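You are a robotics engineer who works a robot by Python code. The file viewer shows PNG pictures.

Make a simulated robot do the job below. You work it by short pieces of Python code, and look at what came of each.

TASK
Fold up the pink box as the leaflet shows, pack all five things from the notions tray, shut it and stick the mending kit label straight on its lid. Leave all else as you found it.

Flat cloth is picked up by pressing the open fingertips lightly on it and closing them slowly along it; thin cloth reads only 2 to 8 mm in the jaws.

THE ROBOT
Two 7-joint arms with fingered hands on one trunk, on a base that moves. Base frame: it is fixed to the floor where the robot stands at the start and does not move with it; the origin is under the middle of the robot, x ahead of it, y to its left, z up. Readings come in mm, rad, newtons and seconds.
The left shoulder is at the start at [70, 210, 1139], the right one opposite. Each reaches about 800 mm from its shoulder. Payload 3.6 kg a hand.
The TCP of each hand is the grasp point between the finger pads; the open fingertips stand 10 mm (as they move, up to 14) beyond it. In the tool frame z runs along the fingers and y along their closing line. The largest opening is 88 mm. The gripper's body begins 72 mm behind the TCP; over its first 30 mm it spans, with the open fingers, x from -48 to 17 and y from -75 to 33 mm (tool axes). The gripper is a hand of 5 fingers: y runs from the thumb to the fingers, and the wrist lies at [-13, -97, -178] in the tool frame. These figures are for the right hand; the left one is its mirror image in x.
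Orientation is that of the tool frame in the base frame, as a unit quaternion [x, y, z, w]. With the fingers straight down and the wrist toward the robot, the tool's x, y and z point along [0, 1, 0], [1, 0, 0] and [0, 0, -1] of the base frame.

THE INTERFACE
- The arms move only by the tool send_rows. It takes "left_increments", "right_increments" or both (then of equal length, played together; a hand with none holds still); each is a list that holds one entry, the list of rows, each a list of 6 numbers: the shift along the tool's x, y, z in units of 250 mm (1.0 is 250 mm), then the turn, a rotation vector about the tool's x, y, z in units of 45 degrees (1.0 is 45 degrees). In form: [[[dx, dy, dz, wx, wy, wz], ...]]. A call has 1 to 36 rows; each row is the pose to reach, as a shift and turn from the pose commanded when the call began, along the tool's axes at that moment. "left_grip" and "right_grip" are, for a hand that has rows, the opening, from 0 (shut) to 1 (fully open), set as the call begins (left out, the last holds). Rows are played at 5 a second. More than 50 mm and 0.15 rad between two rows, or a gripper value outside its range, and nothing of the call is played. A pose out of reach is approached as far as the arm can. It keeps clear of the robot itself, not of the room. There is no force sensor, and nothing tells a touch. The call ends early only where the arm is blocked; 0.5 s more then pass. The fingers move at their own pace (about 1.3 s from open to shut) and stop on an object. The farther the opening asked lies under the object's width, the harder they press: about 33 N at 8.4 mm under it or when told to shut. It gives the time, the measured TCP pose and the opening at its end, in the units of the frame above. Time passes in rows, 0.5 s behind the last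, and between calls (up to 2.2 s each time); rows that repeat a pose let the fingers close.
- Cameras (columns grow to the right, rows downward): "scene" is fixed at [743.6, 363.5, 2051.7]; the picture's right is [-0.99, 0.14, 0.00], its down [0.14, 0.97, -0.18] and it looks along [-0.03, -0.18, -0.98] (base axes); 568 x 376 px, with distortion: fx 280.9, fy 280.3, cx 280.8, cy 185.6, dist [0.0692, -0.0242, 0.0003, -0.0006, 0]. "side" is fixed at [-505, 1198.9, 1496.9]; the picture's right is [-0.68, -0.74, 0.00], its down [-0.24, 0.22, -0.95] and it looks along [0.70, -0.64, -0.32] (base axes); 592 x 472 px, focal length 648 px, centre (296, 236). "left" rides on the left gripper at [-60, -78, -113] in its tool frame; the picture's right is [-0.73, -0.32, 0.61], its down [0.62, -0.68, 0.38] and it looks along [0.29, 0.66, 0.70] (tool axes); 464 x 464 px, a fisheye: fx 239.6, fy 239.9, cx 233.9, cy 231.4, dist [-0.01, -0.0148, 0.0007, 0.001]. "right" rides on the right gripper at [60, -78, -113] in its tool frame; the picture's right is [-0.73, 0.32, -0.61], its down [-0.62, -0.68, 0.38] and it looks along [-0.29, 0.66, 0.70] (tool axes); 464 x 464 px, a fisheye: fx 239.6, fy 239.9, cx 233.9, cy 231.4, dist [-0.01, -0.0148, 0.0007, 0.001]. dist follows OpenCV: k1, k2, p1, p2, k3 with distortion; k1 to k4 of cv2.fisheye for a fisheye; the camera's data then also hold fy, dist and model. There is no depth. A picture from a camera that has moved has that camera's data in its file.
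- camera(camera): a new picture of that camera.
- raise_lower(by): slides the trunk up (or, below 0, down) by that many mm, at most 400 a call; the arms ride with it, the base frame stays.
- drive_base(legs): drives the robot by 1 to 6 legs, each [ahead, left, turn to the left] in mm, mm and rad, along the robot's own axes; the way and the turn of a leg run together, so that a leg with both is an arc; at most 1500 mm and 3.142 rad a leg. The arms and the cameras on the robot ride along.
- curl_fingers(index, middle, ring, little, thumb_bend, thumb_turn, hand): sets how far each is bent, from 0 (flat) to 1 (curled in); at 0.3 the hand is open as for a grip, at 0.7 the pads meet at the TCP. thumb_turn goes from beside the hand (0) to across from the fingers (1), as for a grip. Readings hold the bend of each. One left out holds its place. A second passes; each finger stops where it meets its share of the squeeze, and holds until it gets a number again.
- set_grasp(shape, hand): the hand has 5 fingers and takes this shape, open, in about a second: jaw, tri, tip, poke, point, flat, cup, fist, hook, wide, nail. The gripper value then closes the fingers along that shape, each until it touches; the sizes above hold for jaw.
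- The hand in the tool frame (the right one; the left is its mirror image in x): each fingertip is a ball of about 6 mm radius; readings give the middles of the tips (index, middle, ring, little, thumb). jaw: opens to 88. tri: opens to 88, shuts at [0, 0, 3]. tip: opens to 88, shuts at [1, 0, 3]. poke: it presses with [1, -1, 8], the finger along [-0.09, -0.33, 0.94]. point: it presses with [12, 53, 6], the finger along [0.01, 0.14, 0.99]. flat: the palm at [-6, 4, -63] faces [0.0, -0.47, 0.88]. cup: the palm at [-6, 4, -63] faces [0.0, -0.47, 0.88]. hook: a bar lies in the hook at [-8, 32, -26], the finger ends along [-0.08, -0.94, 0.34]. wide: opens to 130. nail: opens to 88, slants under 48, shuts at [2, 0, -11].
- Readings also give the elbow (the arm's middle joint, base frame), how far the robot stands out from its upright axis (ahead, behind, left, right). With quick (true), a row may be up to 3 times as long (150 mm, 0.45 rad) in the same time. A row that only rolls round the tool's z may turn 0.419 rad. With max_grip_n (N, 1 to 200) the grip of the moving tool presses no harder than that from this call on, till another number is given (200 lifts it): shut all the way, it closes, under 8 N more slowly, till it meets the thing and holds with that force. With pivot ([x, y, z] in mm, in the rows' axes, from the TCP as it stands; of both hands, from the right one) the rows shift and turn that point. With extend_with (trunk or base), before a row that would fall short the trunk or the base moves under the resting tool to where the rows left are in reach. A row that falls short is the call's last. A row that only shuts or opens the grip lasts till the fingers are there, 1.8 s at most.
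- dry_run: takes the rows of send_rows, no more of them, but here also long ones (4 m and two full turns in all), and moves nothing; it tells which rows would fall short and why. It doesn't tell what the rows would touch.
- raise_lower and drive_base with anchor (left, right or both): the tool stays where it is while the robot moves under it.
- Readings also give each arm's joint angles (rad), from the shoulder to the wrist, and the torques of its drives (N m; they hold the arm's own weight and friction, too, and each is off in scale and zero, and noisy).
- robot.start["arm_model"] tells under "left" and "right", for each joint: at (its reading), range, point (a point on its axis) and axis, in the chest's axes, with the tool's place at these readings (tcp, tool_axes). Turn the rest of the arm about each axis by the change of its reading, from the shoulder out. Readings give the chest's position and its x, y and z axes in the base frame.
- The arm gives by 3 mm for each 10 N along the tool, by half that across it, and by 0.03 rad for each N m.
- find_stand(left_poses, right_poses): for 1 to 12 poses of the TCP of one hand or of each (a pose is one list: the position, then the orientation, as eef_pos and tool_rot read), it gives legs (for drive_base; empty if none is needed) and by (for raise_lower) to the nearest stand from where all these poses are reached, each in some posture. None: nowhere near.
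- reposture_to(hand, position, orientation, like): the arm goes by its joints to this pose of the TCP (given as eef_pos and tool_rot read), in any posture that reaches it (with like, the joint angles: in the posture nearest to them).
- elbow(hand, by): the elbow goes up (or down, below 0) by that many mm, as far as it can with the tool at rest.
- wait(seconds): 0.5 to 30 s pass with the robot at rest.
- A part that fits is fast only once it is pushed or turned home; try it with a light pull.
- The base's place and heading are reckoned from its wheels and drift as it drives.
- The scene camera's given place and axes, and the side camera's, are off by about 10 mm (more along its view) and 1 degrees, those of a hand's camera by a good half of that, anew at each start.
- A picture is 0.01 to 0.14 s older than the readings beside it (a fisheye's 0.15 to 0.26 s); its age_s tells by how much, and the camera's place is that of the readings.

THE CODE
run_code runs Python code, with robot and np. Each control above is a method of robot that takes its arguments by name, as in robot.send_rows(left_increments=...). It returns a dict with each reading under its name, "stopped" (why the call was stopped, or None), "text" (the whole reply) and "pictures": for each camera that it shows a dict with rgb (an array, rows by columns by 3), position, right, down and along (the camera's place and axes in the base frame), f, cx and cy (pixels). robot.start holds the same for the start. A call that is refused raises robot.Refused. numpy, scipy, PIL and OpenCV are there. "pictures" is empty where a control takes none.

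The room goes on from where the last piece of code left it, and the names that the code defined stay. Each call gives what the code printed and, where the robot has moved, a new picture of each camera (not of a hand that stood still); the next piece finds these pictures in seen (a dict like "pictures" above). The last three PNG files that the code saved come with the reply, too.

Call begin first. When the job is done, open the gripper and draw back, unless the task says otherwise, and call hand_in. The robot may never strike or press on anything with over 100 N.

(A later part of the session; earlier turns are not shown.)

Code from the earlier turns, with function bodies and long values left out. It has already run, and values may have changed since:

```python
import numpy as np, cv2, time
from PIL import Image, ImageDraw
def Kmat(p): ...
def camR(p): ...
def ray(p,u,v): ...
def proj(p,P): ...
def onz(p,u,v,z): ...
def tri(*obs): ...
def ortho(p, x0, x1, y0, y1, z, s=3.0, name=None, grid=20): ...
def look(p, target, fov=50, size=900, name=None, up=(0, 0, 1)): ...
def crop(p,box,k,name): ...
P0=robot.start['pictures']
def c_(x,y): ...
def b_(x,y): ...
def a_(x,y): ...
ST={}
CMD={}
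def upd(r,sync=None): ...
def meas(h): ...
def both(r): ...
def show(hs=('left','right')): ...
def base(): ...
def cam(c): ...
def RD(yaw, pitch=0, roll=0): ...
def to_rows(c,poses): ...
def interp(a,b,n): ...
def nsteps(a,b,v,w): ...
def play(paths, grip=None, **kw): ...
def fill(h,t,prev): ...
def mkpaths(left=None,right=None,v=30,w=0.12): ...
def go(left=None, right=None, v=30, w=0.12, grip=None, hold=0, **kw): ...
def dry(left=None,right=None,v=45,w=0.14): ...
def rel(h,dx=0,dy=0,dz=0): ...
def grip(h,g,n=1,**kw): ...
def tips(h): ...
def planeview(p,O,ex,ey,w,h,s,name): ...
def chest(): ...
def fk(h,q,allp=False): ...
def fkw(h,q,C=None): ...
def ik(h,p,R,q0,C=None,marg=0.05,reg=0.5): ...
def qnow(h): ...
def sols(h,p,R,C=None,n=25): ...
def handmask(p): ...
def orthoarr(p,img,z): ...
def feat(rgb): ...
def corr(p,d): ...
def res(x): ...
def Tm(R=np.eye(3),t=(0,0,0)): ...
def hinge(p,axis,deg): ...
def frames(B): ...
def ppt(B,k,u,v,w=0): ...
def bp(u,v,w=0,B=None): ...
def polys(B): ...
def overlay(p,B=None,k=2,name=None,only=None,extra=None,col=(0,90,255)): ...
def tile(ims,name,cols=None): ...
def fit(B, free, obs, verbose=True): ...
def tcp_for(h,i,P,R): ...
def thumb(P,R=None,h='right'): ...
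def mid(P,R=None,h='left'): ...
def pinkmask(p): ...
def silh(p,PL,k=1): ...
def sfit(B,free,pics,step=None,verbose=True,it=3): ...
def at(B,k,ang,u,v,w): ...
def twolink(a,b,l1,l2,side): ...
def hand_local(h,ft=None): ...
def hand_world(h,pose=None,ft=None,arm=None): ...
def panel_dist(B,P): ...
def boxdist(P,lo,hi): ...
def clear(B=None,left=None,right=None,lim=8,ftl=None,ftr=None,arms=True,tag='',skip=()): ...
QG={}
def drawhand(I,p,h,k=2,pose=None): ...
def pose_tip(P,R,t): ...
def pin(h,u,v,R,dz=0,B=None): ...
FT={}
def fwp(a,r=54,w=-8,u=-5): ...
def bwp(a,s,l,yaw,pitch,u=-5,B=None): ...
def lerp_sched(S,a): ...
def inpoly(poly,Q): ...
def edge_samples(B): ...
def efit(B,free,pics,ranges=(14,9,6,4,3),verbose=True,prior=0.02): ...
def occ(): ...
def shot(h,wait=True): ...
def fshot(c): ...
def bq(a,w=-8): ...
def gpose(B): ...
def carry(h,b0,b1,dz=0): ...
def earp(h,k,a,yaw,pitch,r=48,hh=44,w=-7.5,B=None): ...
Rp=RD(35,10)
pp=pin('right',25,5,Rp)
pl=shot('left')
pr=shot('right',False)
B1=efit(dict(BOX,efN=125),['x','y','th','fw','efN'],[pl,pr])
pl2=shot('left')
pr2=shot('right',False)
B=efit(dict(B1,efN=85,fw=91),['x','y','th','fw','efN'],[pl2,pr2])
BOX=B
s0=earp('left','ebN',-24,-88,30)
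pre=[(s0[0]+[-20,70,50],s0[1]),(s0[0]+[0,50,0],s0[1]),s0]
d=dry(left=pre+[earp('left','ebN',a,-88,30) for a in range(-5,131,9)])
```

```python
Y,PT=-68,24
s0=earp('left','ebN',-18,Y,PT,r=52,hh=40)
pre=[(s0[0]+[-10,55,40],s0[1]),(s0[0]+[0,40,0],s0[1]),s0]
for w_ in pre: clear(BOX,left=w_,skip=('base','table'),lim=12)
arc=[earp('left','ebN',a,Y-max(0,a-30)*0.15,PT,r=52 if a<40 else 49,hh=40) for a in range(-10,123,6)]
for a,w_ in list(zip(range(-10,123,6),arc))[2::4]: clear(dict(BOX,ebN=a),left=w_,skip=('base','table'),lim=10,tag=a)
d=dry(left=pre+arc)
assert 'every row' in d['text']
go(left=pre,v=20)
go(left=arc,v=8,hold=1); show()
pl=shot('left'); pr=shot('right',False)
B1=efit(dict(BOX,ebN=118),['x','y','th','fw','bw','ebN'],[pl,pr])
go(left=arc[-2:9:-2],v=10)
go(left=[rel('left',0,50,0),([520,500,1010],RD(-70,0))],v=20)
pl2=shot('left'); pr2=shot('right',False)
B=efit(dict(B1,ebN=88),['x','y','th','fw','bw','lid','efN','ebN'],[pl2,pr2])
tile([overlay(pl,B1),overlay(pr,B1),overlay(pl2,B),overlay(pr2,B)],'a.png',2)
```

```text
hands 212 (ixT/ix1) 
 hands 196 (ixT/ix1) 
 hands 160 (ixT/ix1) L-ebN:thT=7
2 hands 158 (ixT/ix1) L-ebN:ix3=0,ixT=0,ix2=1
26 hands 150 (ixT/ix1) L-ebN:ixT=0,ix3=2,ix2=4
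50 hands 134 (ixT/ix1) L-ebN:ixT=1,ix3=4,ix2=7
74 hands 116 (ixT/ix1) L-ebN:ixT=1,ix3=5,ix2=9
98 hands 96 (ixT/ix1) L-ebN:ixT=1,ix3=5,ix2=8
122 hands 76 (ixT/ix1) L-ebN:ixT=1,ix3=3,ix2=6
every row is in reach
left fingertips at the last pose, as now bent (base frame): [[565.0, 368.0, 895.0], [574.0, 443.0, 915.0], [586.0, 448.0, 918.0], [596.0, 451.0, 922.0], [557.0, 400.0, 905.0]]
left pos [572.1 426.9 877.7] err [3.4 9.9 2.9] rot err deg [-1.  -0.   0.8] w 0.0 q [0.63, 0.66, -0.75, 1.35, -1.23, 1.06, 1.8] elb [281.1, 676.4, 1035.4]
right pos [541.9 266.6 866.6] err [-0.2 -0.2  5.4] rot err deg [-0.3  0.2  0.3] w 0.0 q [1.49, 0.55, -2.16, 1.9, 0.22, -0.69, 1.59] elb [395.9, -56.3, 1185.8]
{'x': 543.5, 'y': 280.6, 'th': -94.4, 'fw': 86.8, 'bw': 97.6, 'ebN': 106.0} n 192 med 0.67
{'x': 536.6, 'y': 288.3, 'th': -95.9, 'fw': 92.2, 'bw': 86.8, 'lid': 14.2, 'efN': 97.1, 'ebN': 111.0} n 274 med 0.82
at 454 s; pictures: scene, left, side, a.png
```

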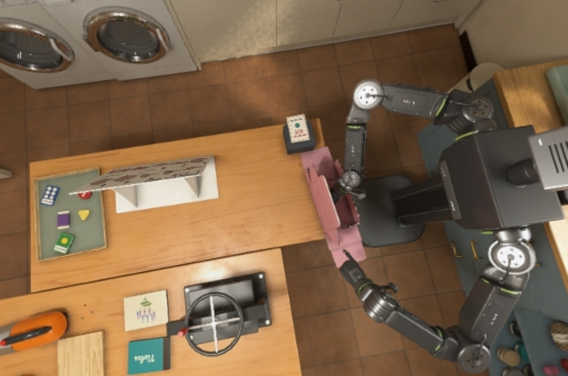

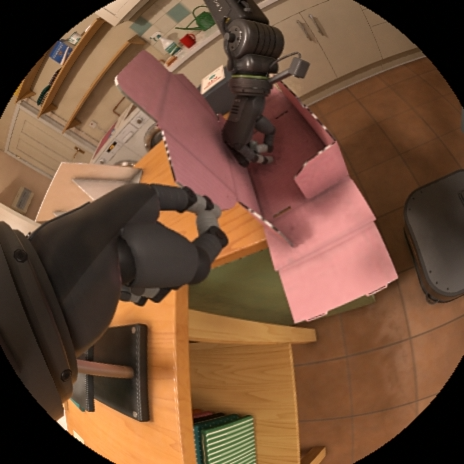

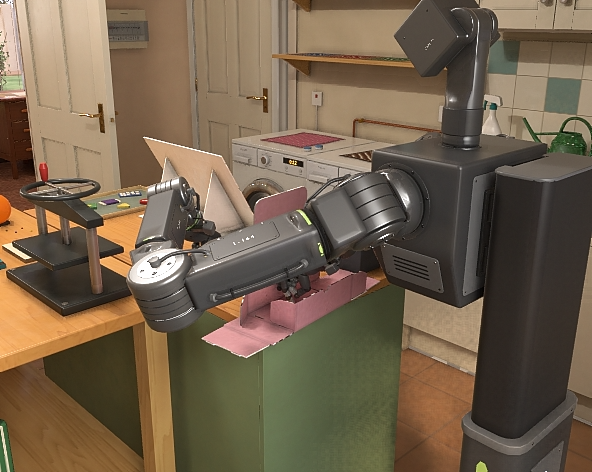

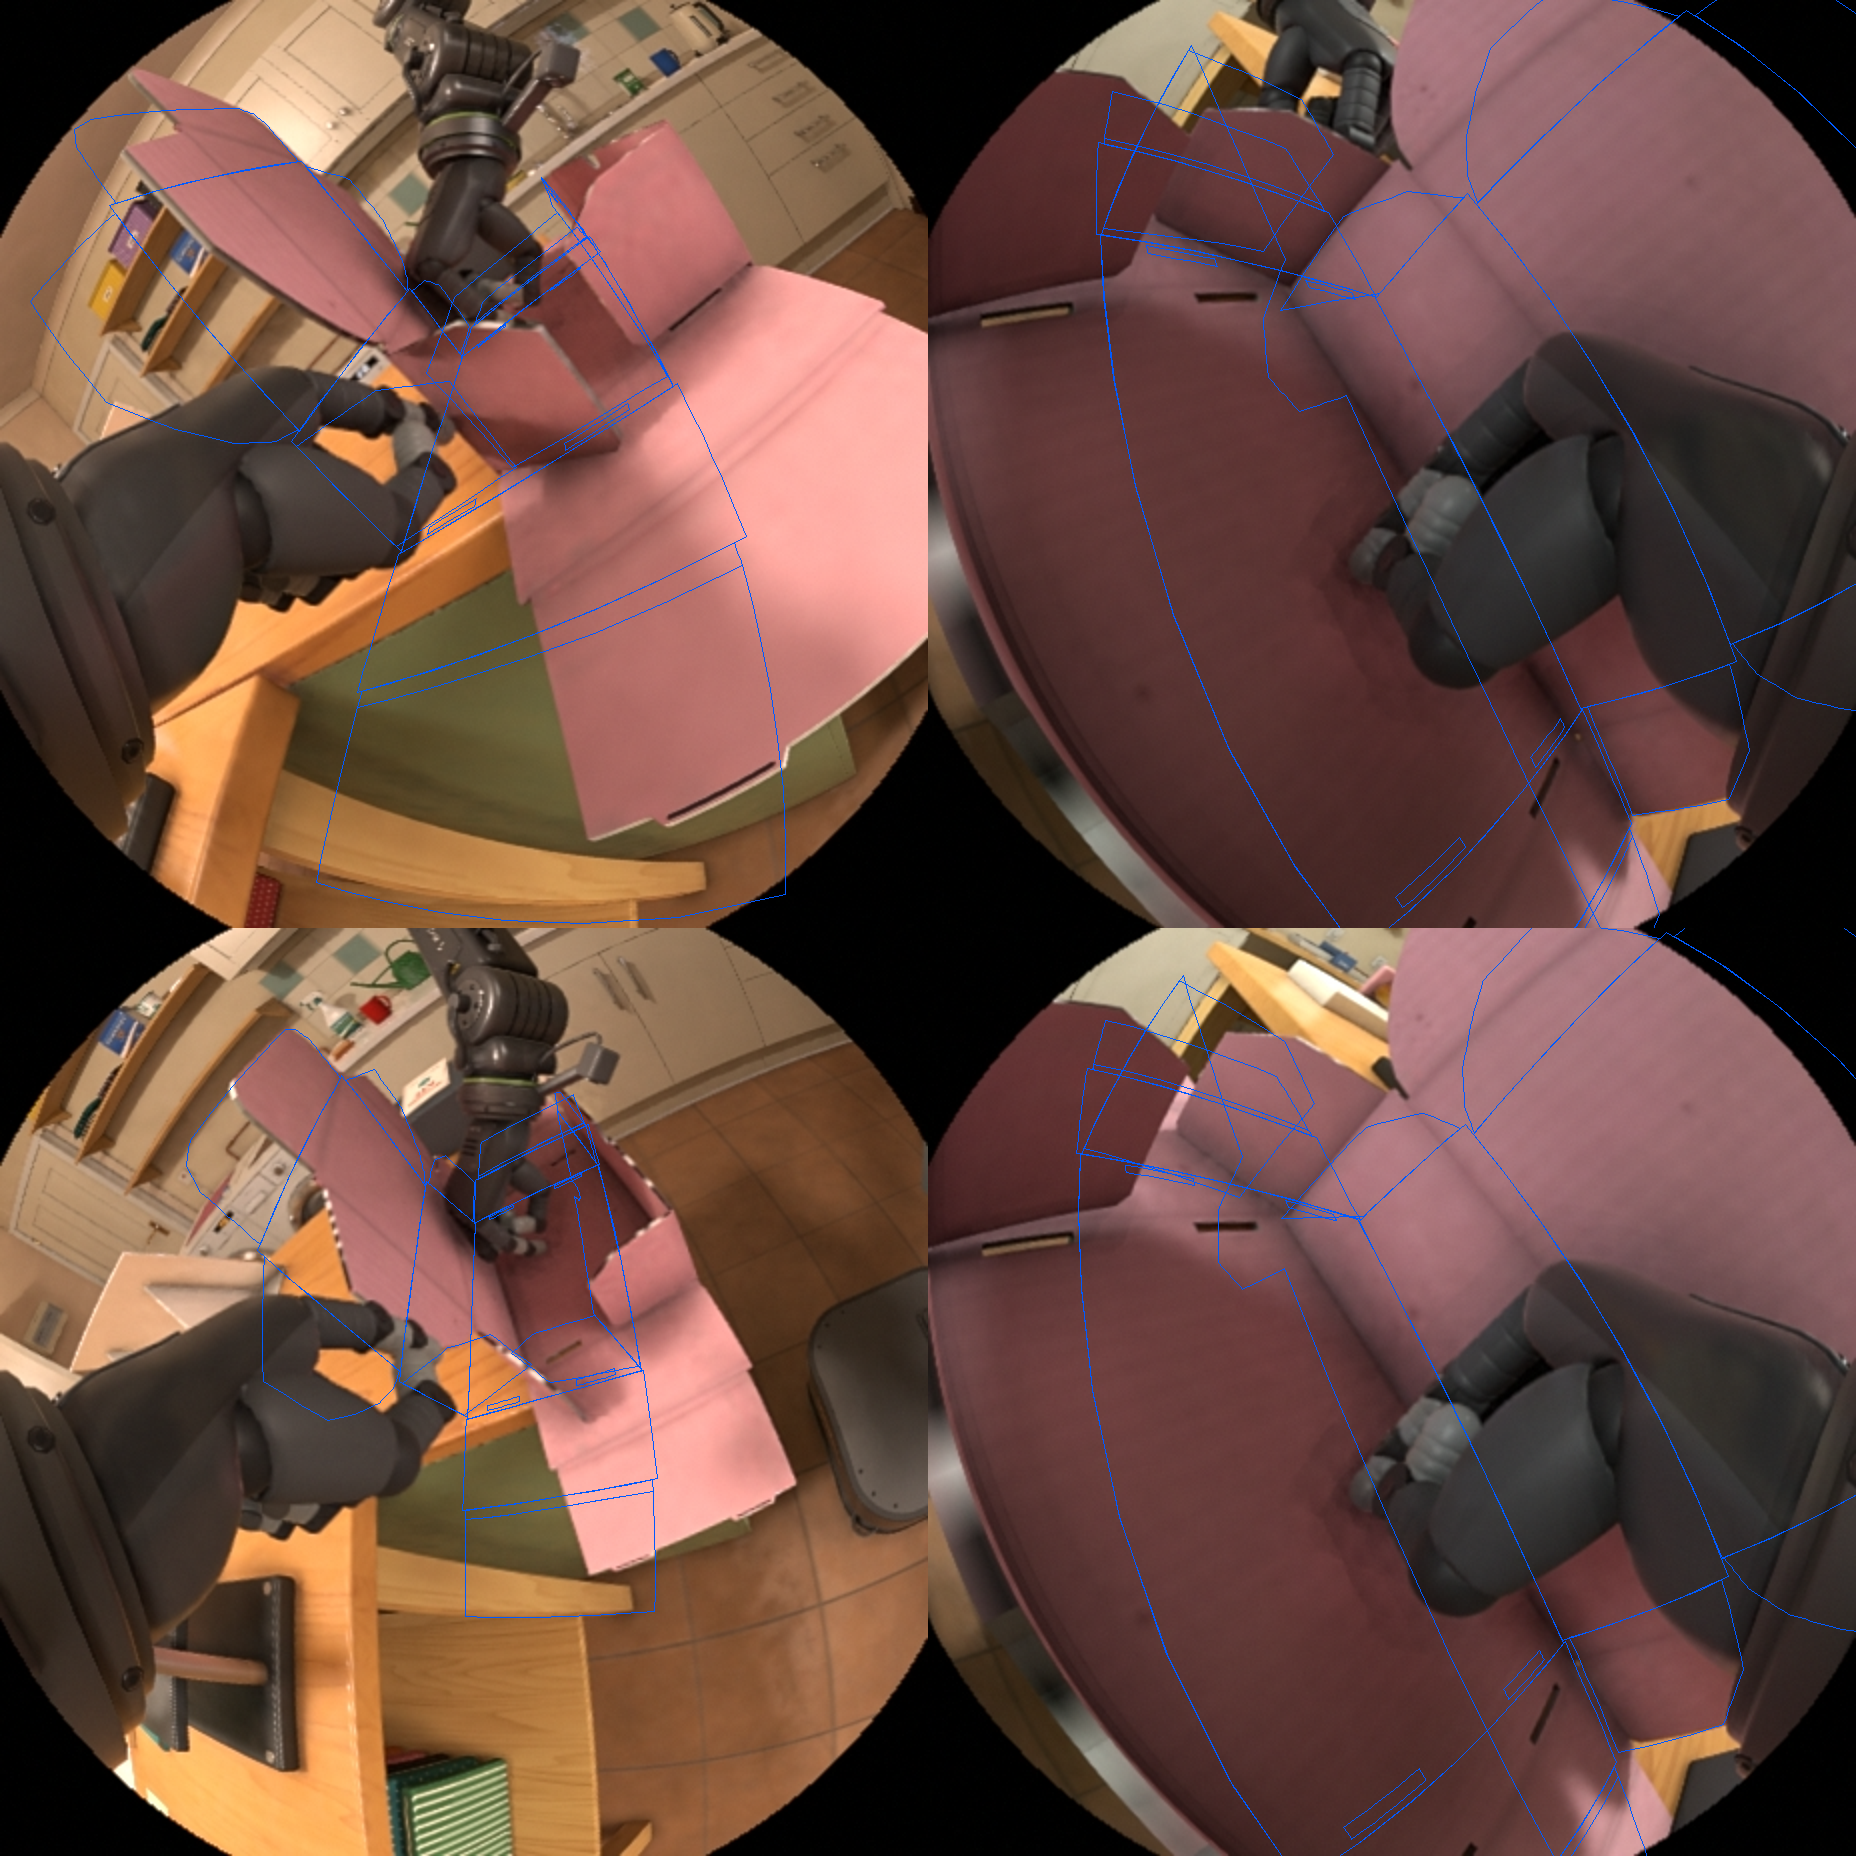

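```python
ps=fshot('side'); pc=fshot('scene')
B=fit(dict(BOX,th=-75),['x','y','th'],[(pr2,(1227-928)/2,(1226-928)/2,'base',-101.5,36.4),(pr2,(1027-928)/2,(1245-928)/2,'base',-101.5,-36.4),(pr2,(1546-928)/2,(1713-928)/2,'base',101.5,36.4),(pl2,563/2,(1351-928)/2,'base',-101.5,36.4)])
B=efit(dict(B,ebN=15),['x','y','th','fw','bw','lid','efN','ebN','sN'],[pl2,pr2,ps])
a=Image.fromarray(P0['scene']['rgb']).crop((270,100,340,170)).resize((560,560),Image.BICUBIC); b_=Image.fromarray(pc['rgb']).crop((270,100,340,170)).resize((560,560),Image.BICUBIC)
g0=cv2.cvtColor(P0['scene']['rgb'],cv2.COLOR_RGB2GRAY).astype(np.float32)[108:148,280:318]; g1=cv2.cvtColor(pc['rgb'],cv2.COLOR_RGB2GRAY).astype(np.float32)[108:148,280:318]
print('dispenser shift px',cv2.findTransformECC(g0,g1,np.eye(2,3,dtype=np.float32),cv2.MOTION_EUCLIDEAN)[1].round(3).tolist())
tile([a,b_],'b.png'); tile([overlay(pl2,B),overlay(pr2,B)],'a.png',2); print(ppt(B,'iF',251,63.5),ppt(B,'iF',251,-63.5))
```

```text
{'x': 510.0, 'y': 260.5, 'th': -81.6} res [-0.5  1.6 -0.1  0.5 -1.5 -0.5 -0.9  1.6]
{'x': 509.5, 'y': 259.9, 'th': -81.5, 'fw': 88.4, 'bw': 95.9, 'lid': -3.1, 'efN': 86.1, 'ebN': 29.3, 'sN': -0.3} n 801 med 0.51
dispenser shift px [[1.0, 0.017000000923871994, -0.7979999780654907], [-0.017000000923871994, 1.0, -0.3709999918937683]]
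[609.4  21.  863. ] [483.8   2.3 863. ]
at 454 s; pictures: b.png, a.png
```

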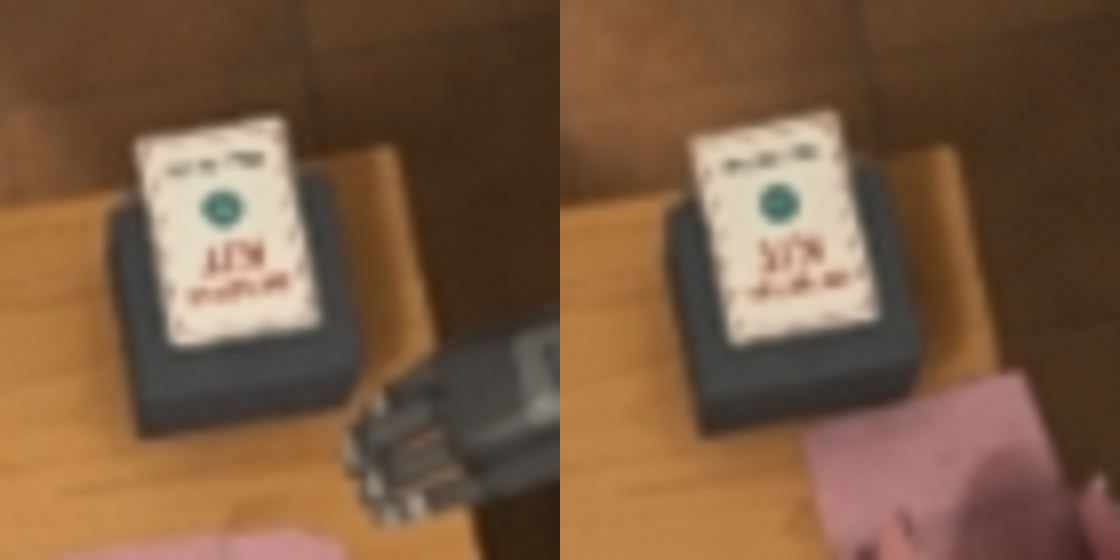

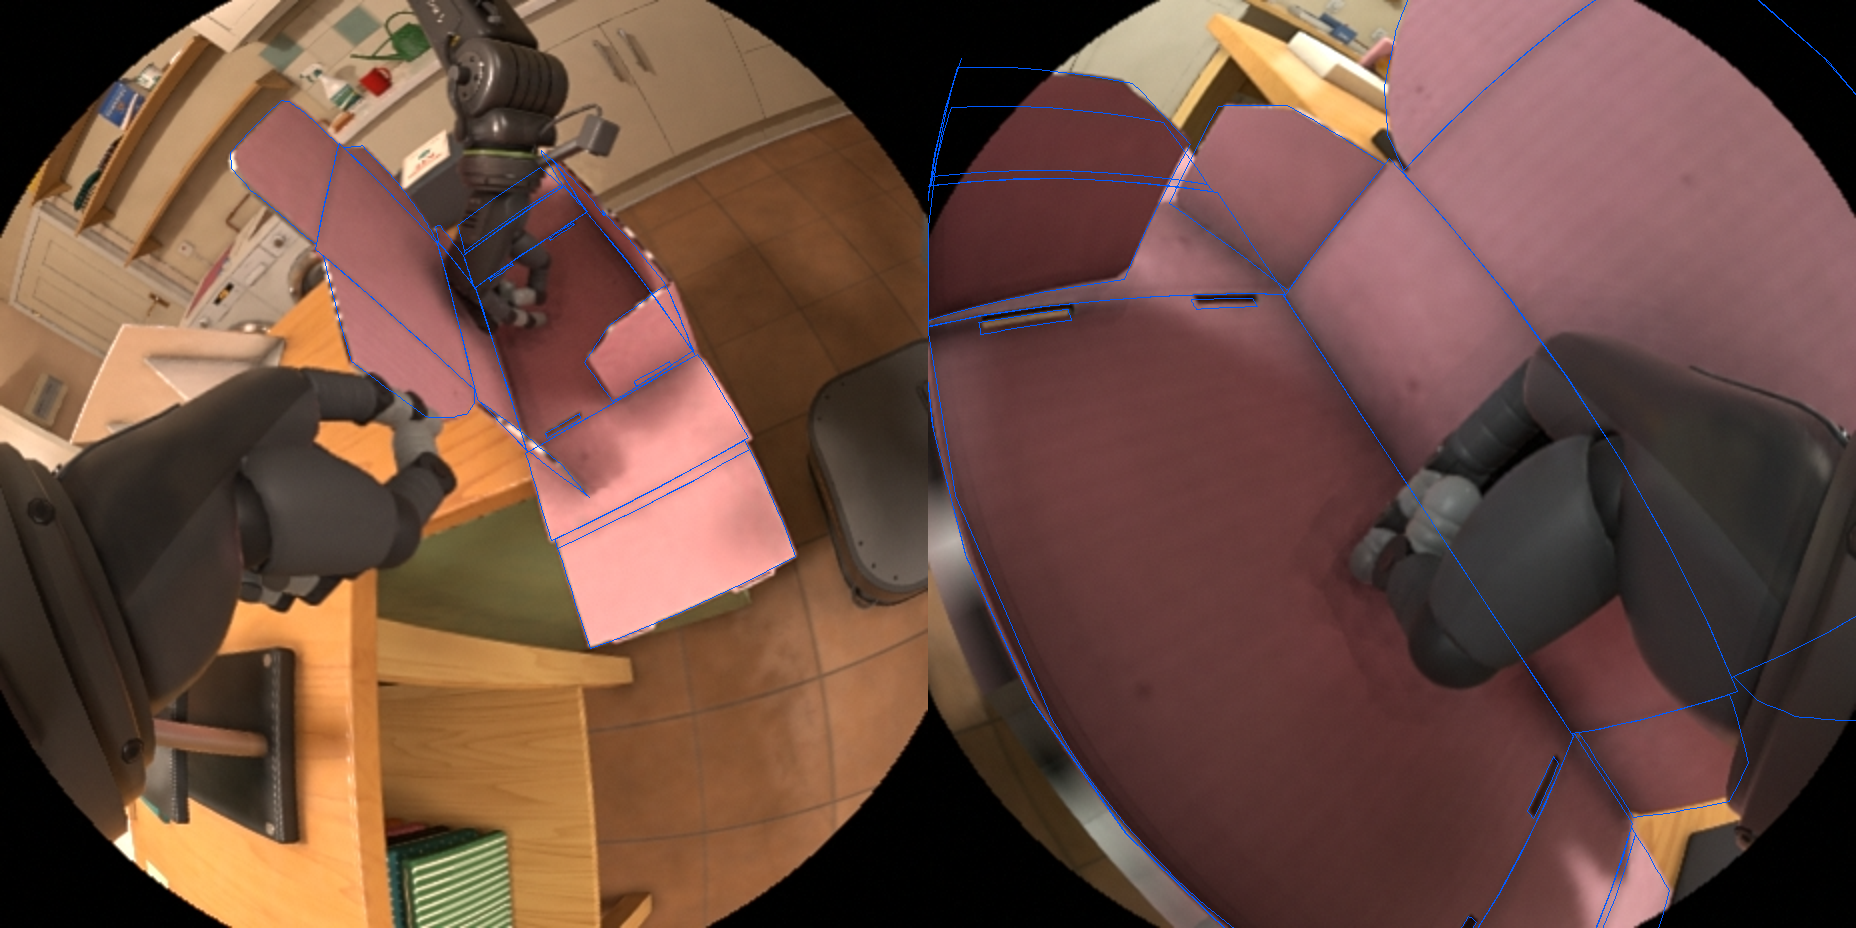

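```python
BOX=dict(B,sN=0,lid=0,bw=95)
go(right=[rel('right',0,0,20)],v=6); go(right=[rel('right',-25,-10,100)],v=15)
upd(robot.set_grasp(shape='jaw',hand='right')); grip('right',0.45,n=5,max_grip_n=25)
pr=shot('right'); pl=shot('left',False)
BOX=efit(BOX,['x','y','th','fw','bw','lid','efN','ebN'],[pl,pr])
def gR(B,u=22,hh=44): return (ppt(B,'fw',u,-68-hh,-0.8),RD(99+B['th'],3))
g=gR(BOX); clear(BOX,right=g,lim=10)
go(right=[(g[0]+[0,0,60],g[1]),g],v=14)
grip('right',0.0,n=8,max_grip_n=25); print(ST['right_fingertips'])
b=dict(BOX); up=[0,0,1.5]
wps=[carry('right',b,dict(x=x,y=y,th=t),1.5) for x,y,t in ((b['x'],b['y']+25,b['th']),(535,295,-86),(565,298,-90))]
go(right=wps,v=8,w=0.05); go(right=[rel('right',0,0,-1.5)]); show(['right'])
pr=shot('right'); pl=shot('left',False); ps=fshot('side')
BOX=efit(dict(b,x=565,y=298,th=-90),['x','y','th','fw','bw','lid','efN','ebN'],[pl,pr,ps])
tile([overlay(pl,BOX),overlay(pr,BOX)],'a.png',2)
```

```text
{'x': 510.3, 'y': 260.8, 'th': -81.6, 'fw': 87.1, 'bw': 90.1, 'lid': 0.6, 'efN': 87.1, 'ebN': 29.5} n 719 med 0.48
 hands 205 (ixT/ix1) 
[[5.1, 5.2, 3.5], [-9.5, 3.4, 1.7], [-22.4, 2.3, 1.1], [-36.1, 1.3, -9.5], [1.9, -3.7, 3.3]]
right pos [493.6 276.6 908.1] err [-0.4  0.6  1.2] rot err deg [ 0.  -0.  -0.2] w 0.2 q [1.58, 0.4, -2.1, 2.1, 0.55, -1.26, 1.9] elb [413.6, -13.0, 1211.8]
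{'x': 561.3, 'y': 293.9, 'th': -92.6, 'fw': 91.5, 'bw': 92.1, 'lid': -2.8, 'efN': 84.8, 'ebN': 28.0} n 862 med 0.49
at 471 s; pictures: scene, right, side, a.png
```

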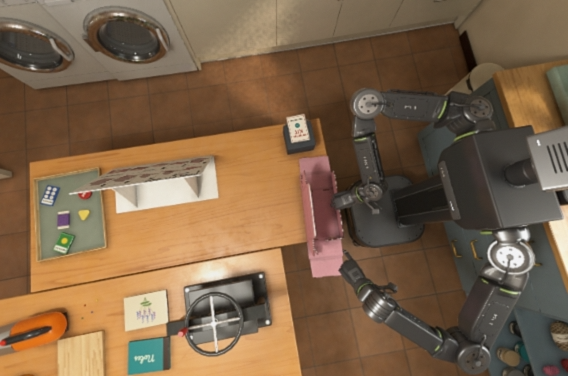

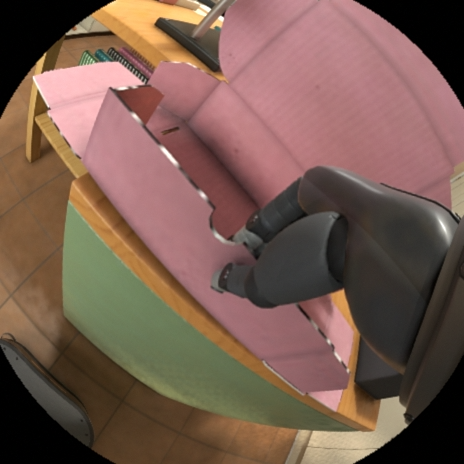

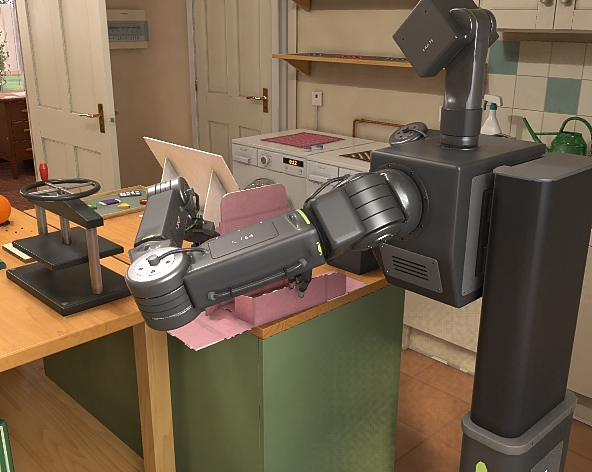

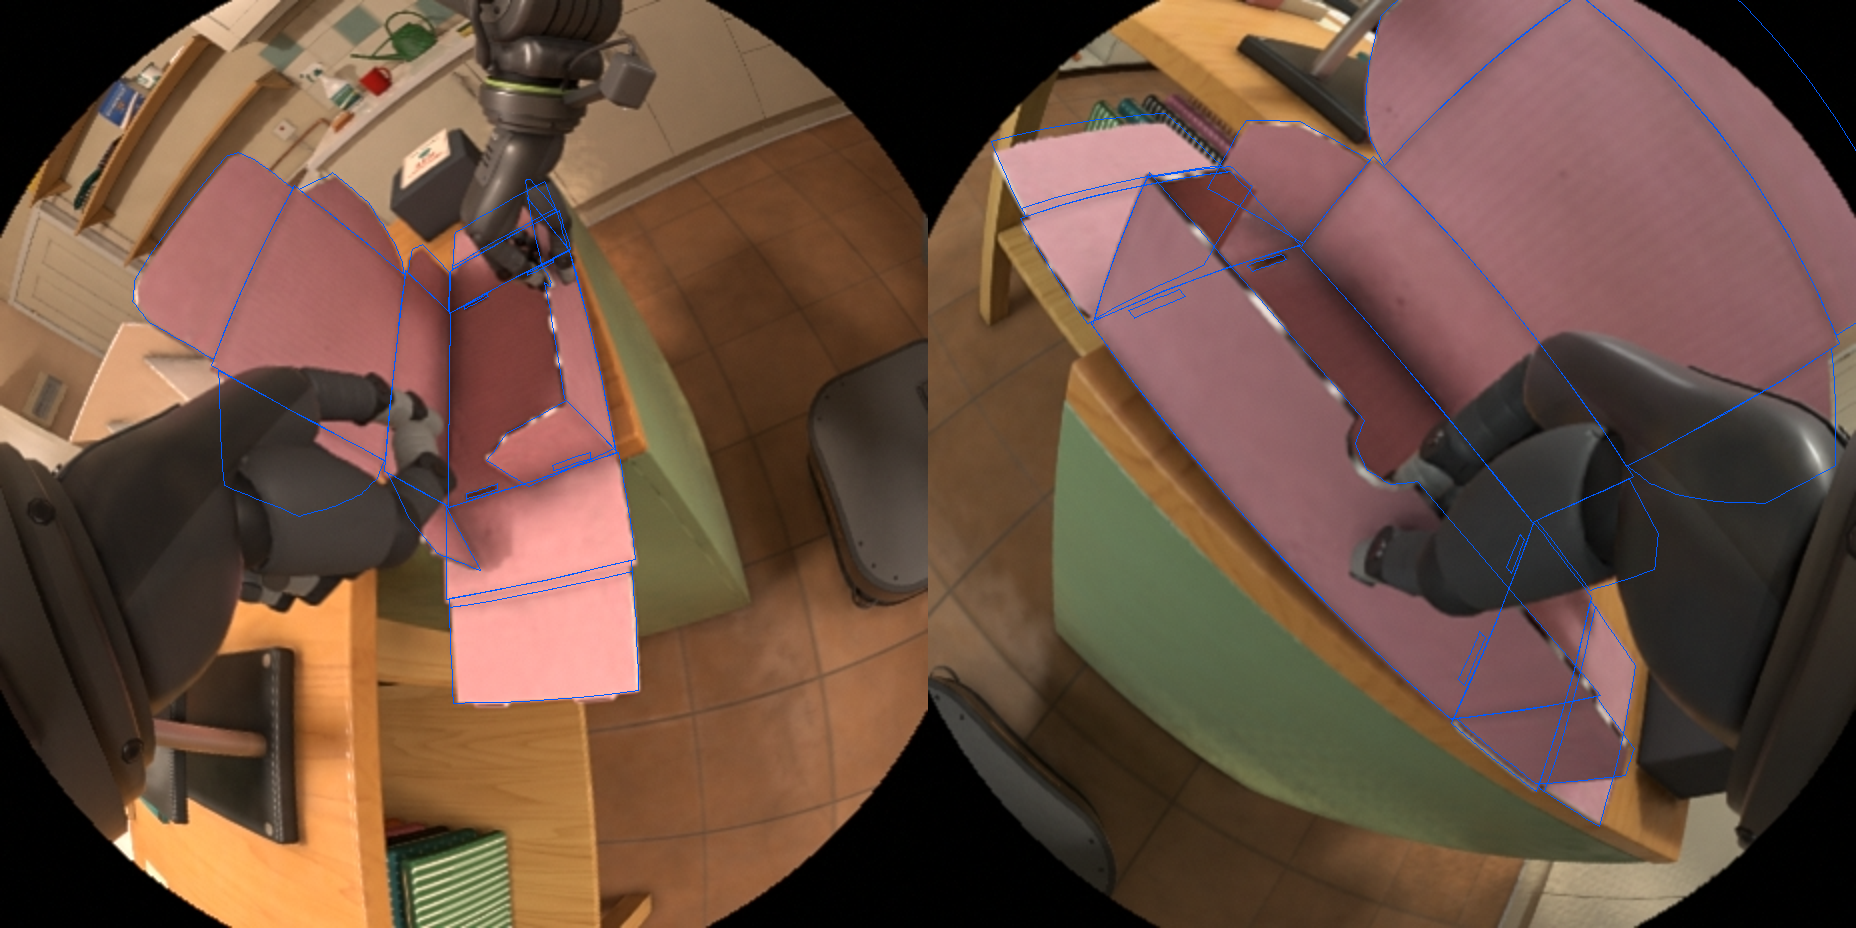

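```python
def e_(a): return earp('left','ebN',a,-64-max(0,a-40)*0.15,20,r=52,hh=24)
s0=e_(10); pre=[(s0[0]+[-10,50,50],s0[1]),(s0[0]+[0,35,0],s0[1]),s0]
for w_ in pre: clear(BOX,left=w_,skip=('base','table','fw'),lim=10)
d=dry(left=pre+[e_(a) for a in range(20,125,10)]); assert 'every row' in d['text']
go(right=[rel('right',0,0,-2)],left=pre,v=18)
def errs(): return {h[0]:(meas(h)[0]-CMD[h][0]).round(1).tolist() for h in ('left','right')}
ims=[]
for a0,a1 in ((15,50),(55,75)):
    go(left=[e_(a) for a in range(a0,a1+1,5)],v=6); print(a1,errs())
    pl=shot('left',False); pr=shot('right',False)
    B1=efit(dict(BOX,ebN=a1-3),['x','y','th','bw','ebN','sN'],[pl,pr]); ims+=[overlay(pl,B1),overlay(pr,B1)]
    if np.linalg.norm(meas('left')[0]-CMD['left'][0])>4.5: break
tile(ims,'a.png',2)
```

```text
hands 224 (ixT/ix1) 
 hands 221 (ixT/ix2) 
 hands 193 (ixT/ix2) 
every row is in reach
left fingertips at the last pose, as now bent (base frame): [[585.0, 378.0, 884.0], [587.0, 453.0, 909.0], [599.0, 459.0, 912.0], [608.0, 463.0, 916.0], [574.0, 409.0, 895.0]]
50 {'l': [1.4, -1.3, -1.2], 'r': [0.2, -1.4, 0.7]}
{'x': 561.8, 'y': 293.3, 'th': -92.6, 'bw': 95.4, 'ebN': 46.3, 'sN': -2.4} n 545 med 0.51
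75 {'l': [0.1, -0.1, -1.0], 'r': [0.2, -1.5, 0.7]}
{'x': 561.9, 'y': 293.7, 'th': -92.2, 'bw': 95.7, 'ebN': 70.9, 'sN': -6.7} n 525 med 0.5
at 478 s; pictures: scene, left, side, a.png
```

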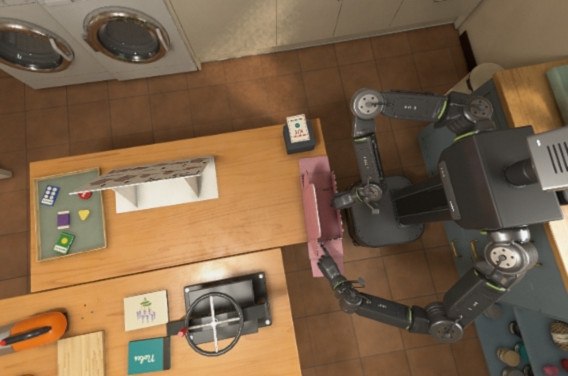

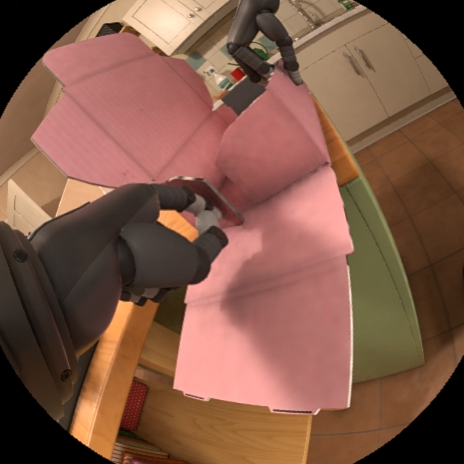

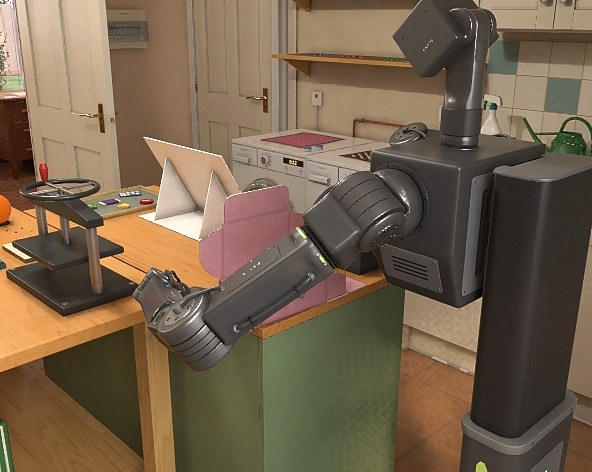

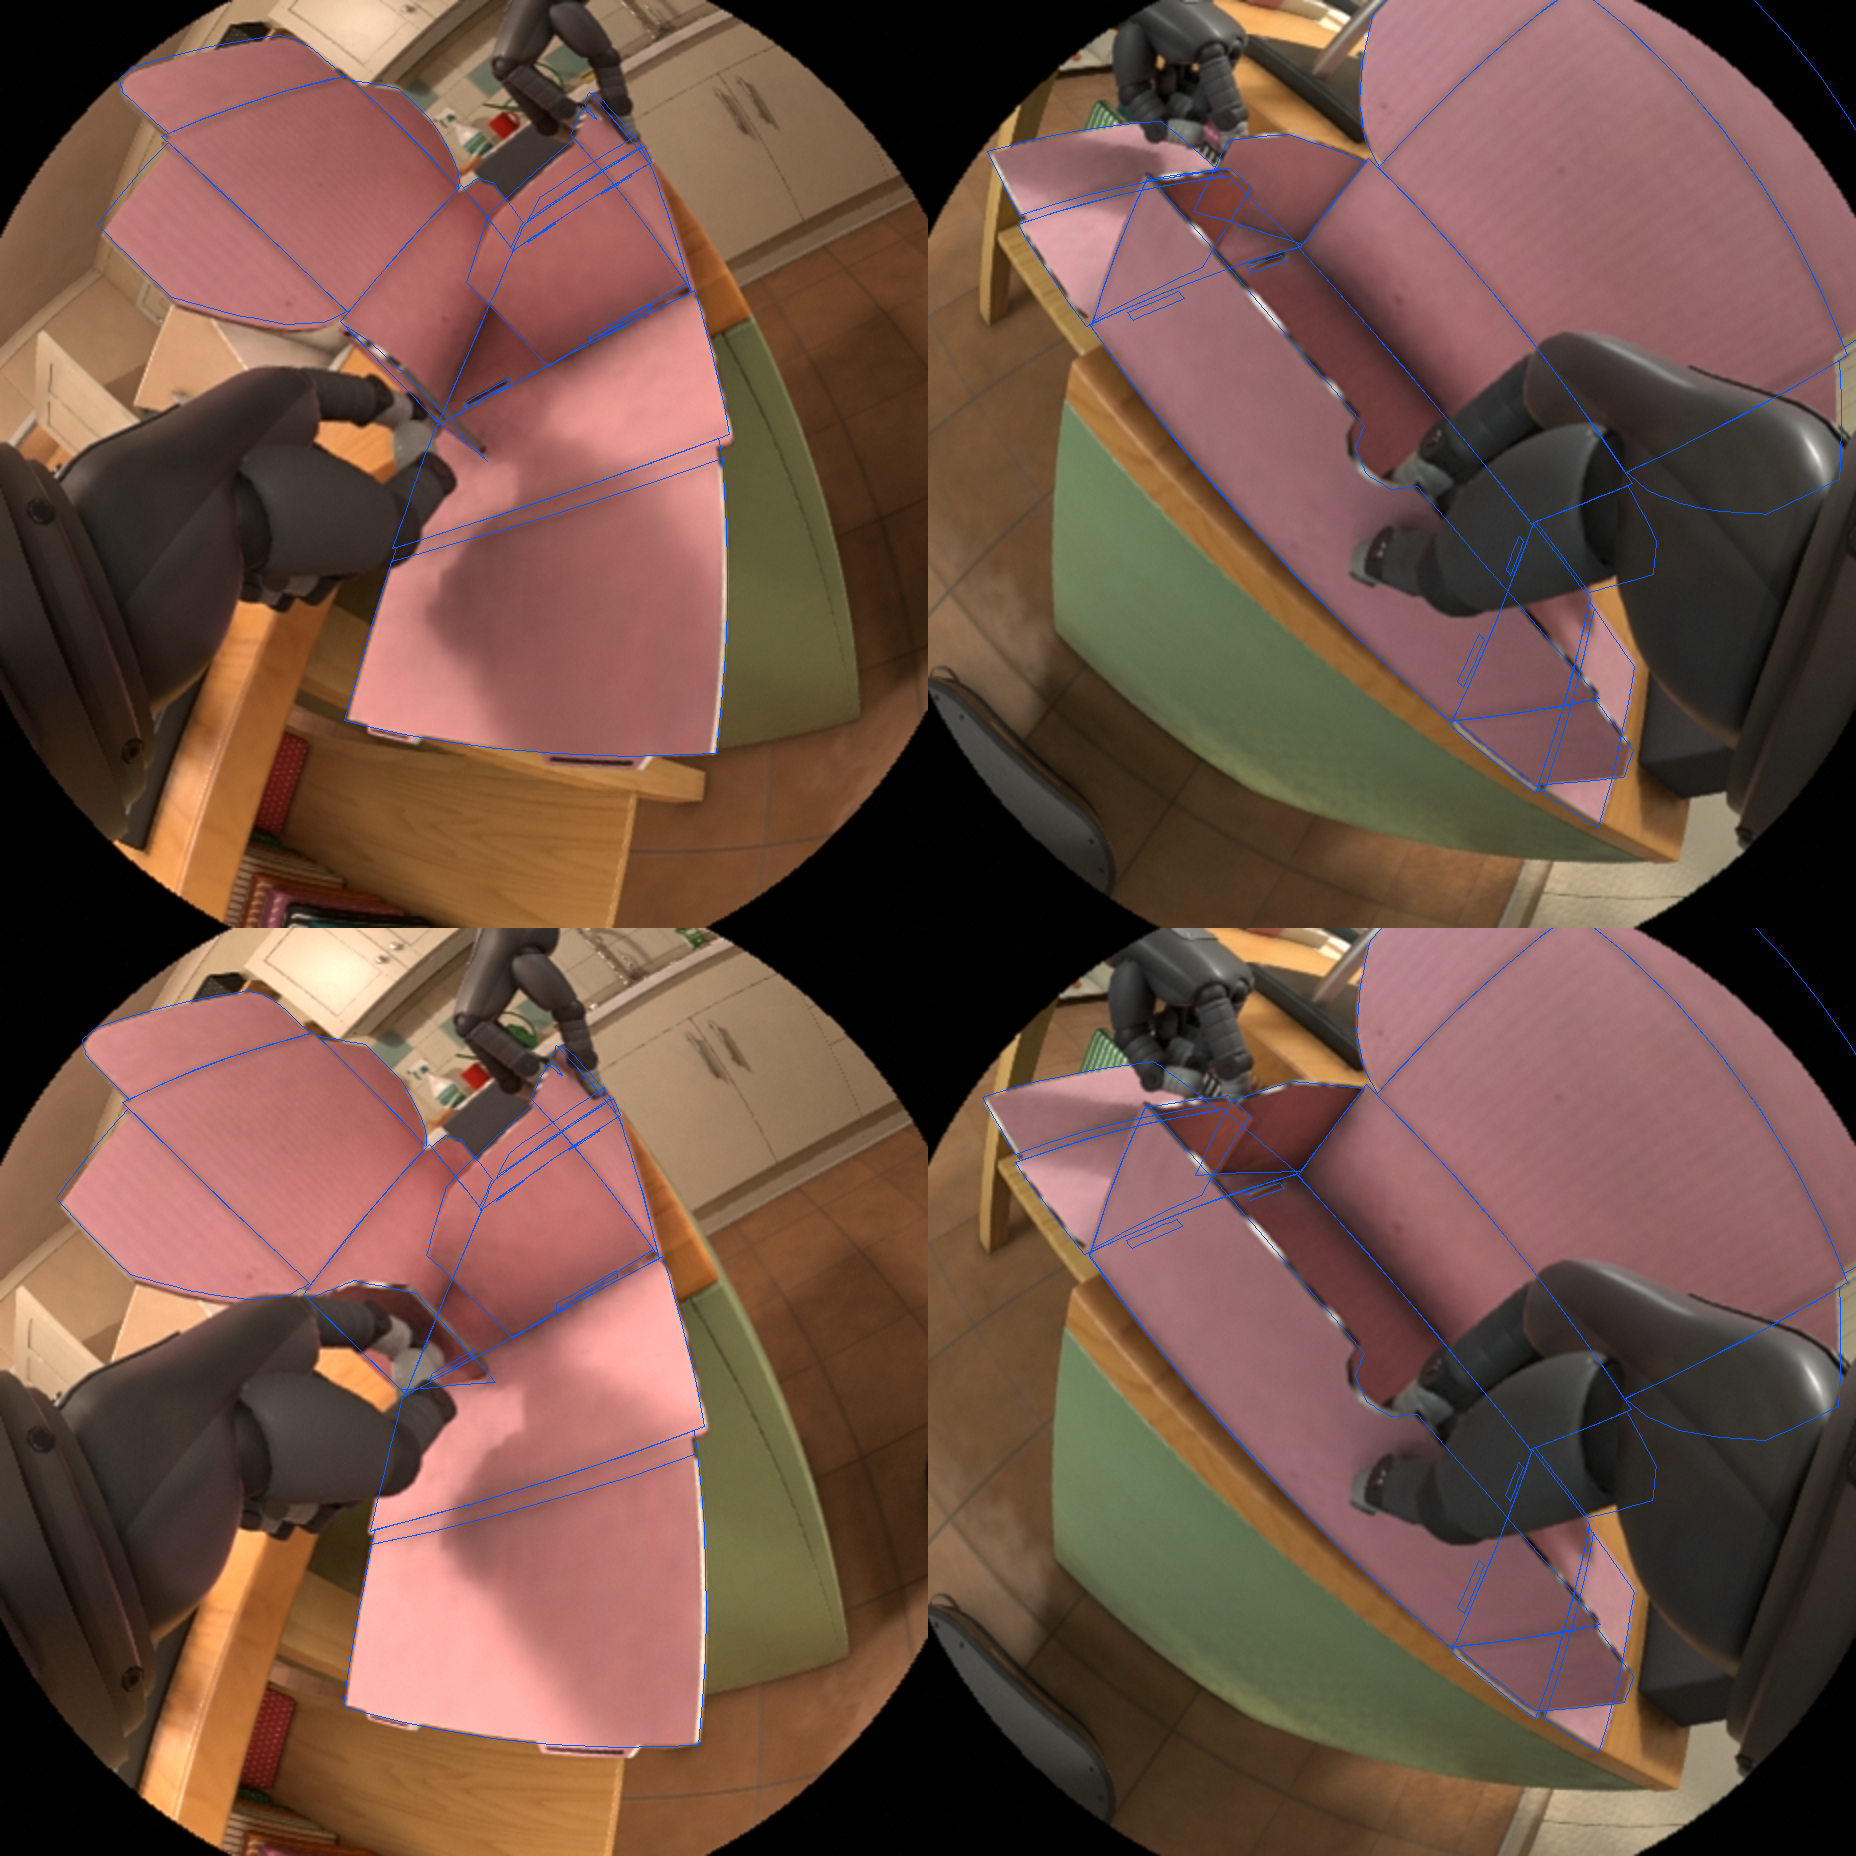

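```python
ims=[]
for a0,a1 in ((80,95),(100,110),(115,125)):
    go(left=[e_(a) for a in range(a0,a1+1,5)],v=6); print(a1,errs(),ST['left_fingertips'][0])
    pl=shot('left',False); pr=shot('right',False)
    B1=efit(dict(B1,ebN=a1-4),['x','y','th','bw','ebN','sN'],[pl,pr]); ims+=[overlay(pl,B1,1.4),overlay(pr,B1,1.4)]
    if np.linalg.norm(meas('left')[0]-CMD['left'][0])>4.0 or B1['ebN']<a1-12: break
tile(ims[::2]+ims[1::2],'a.png',len(ims)//2)
```

```text
95 {'l': [-0.5, -0.3, 0.6], 'r': [0.2, -1.6, 0.7]} [-11.9, 53.6, -0.2]
{'x': 562.0, 'y': 294.3, 'th': -92.2, 'bw': 93.8, 'ebN': 97.4, 'sN': -6.2} n 498 med 0.49
110 {'l': [1.1, 0.1, -1.6], 'r': [0.2, -1.6, 0.7]} [-11.1, 50.4, 0.6]
{'x': 562.2, 'y': 293.6, 'th': -92.4, 'bw': 93.9, 'ebN': 106.3, 'sN': -6.0} n 487 med 0.49
125 {'l': [0.2, -0.6, -0.6], 'r': [0.2, -1.6, 0.7]} [-12.2, 54.0, 0.3]
{'x': 562.7, 'y': 294.3, 'th': -92.4, 'bw': 94.0, 'ebN': 120.7, 'sN': -5.8} n 458 med 0.51
at 482 s; pictures: scene, left, side, a.png
```

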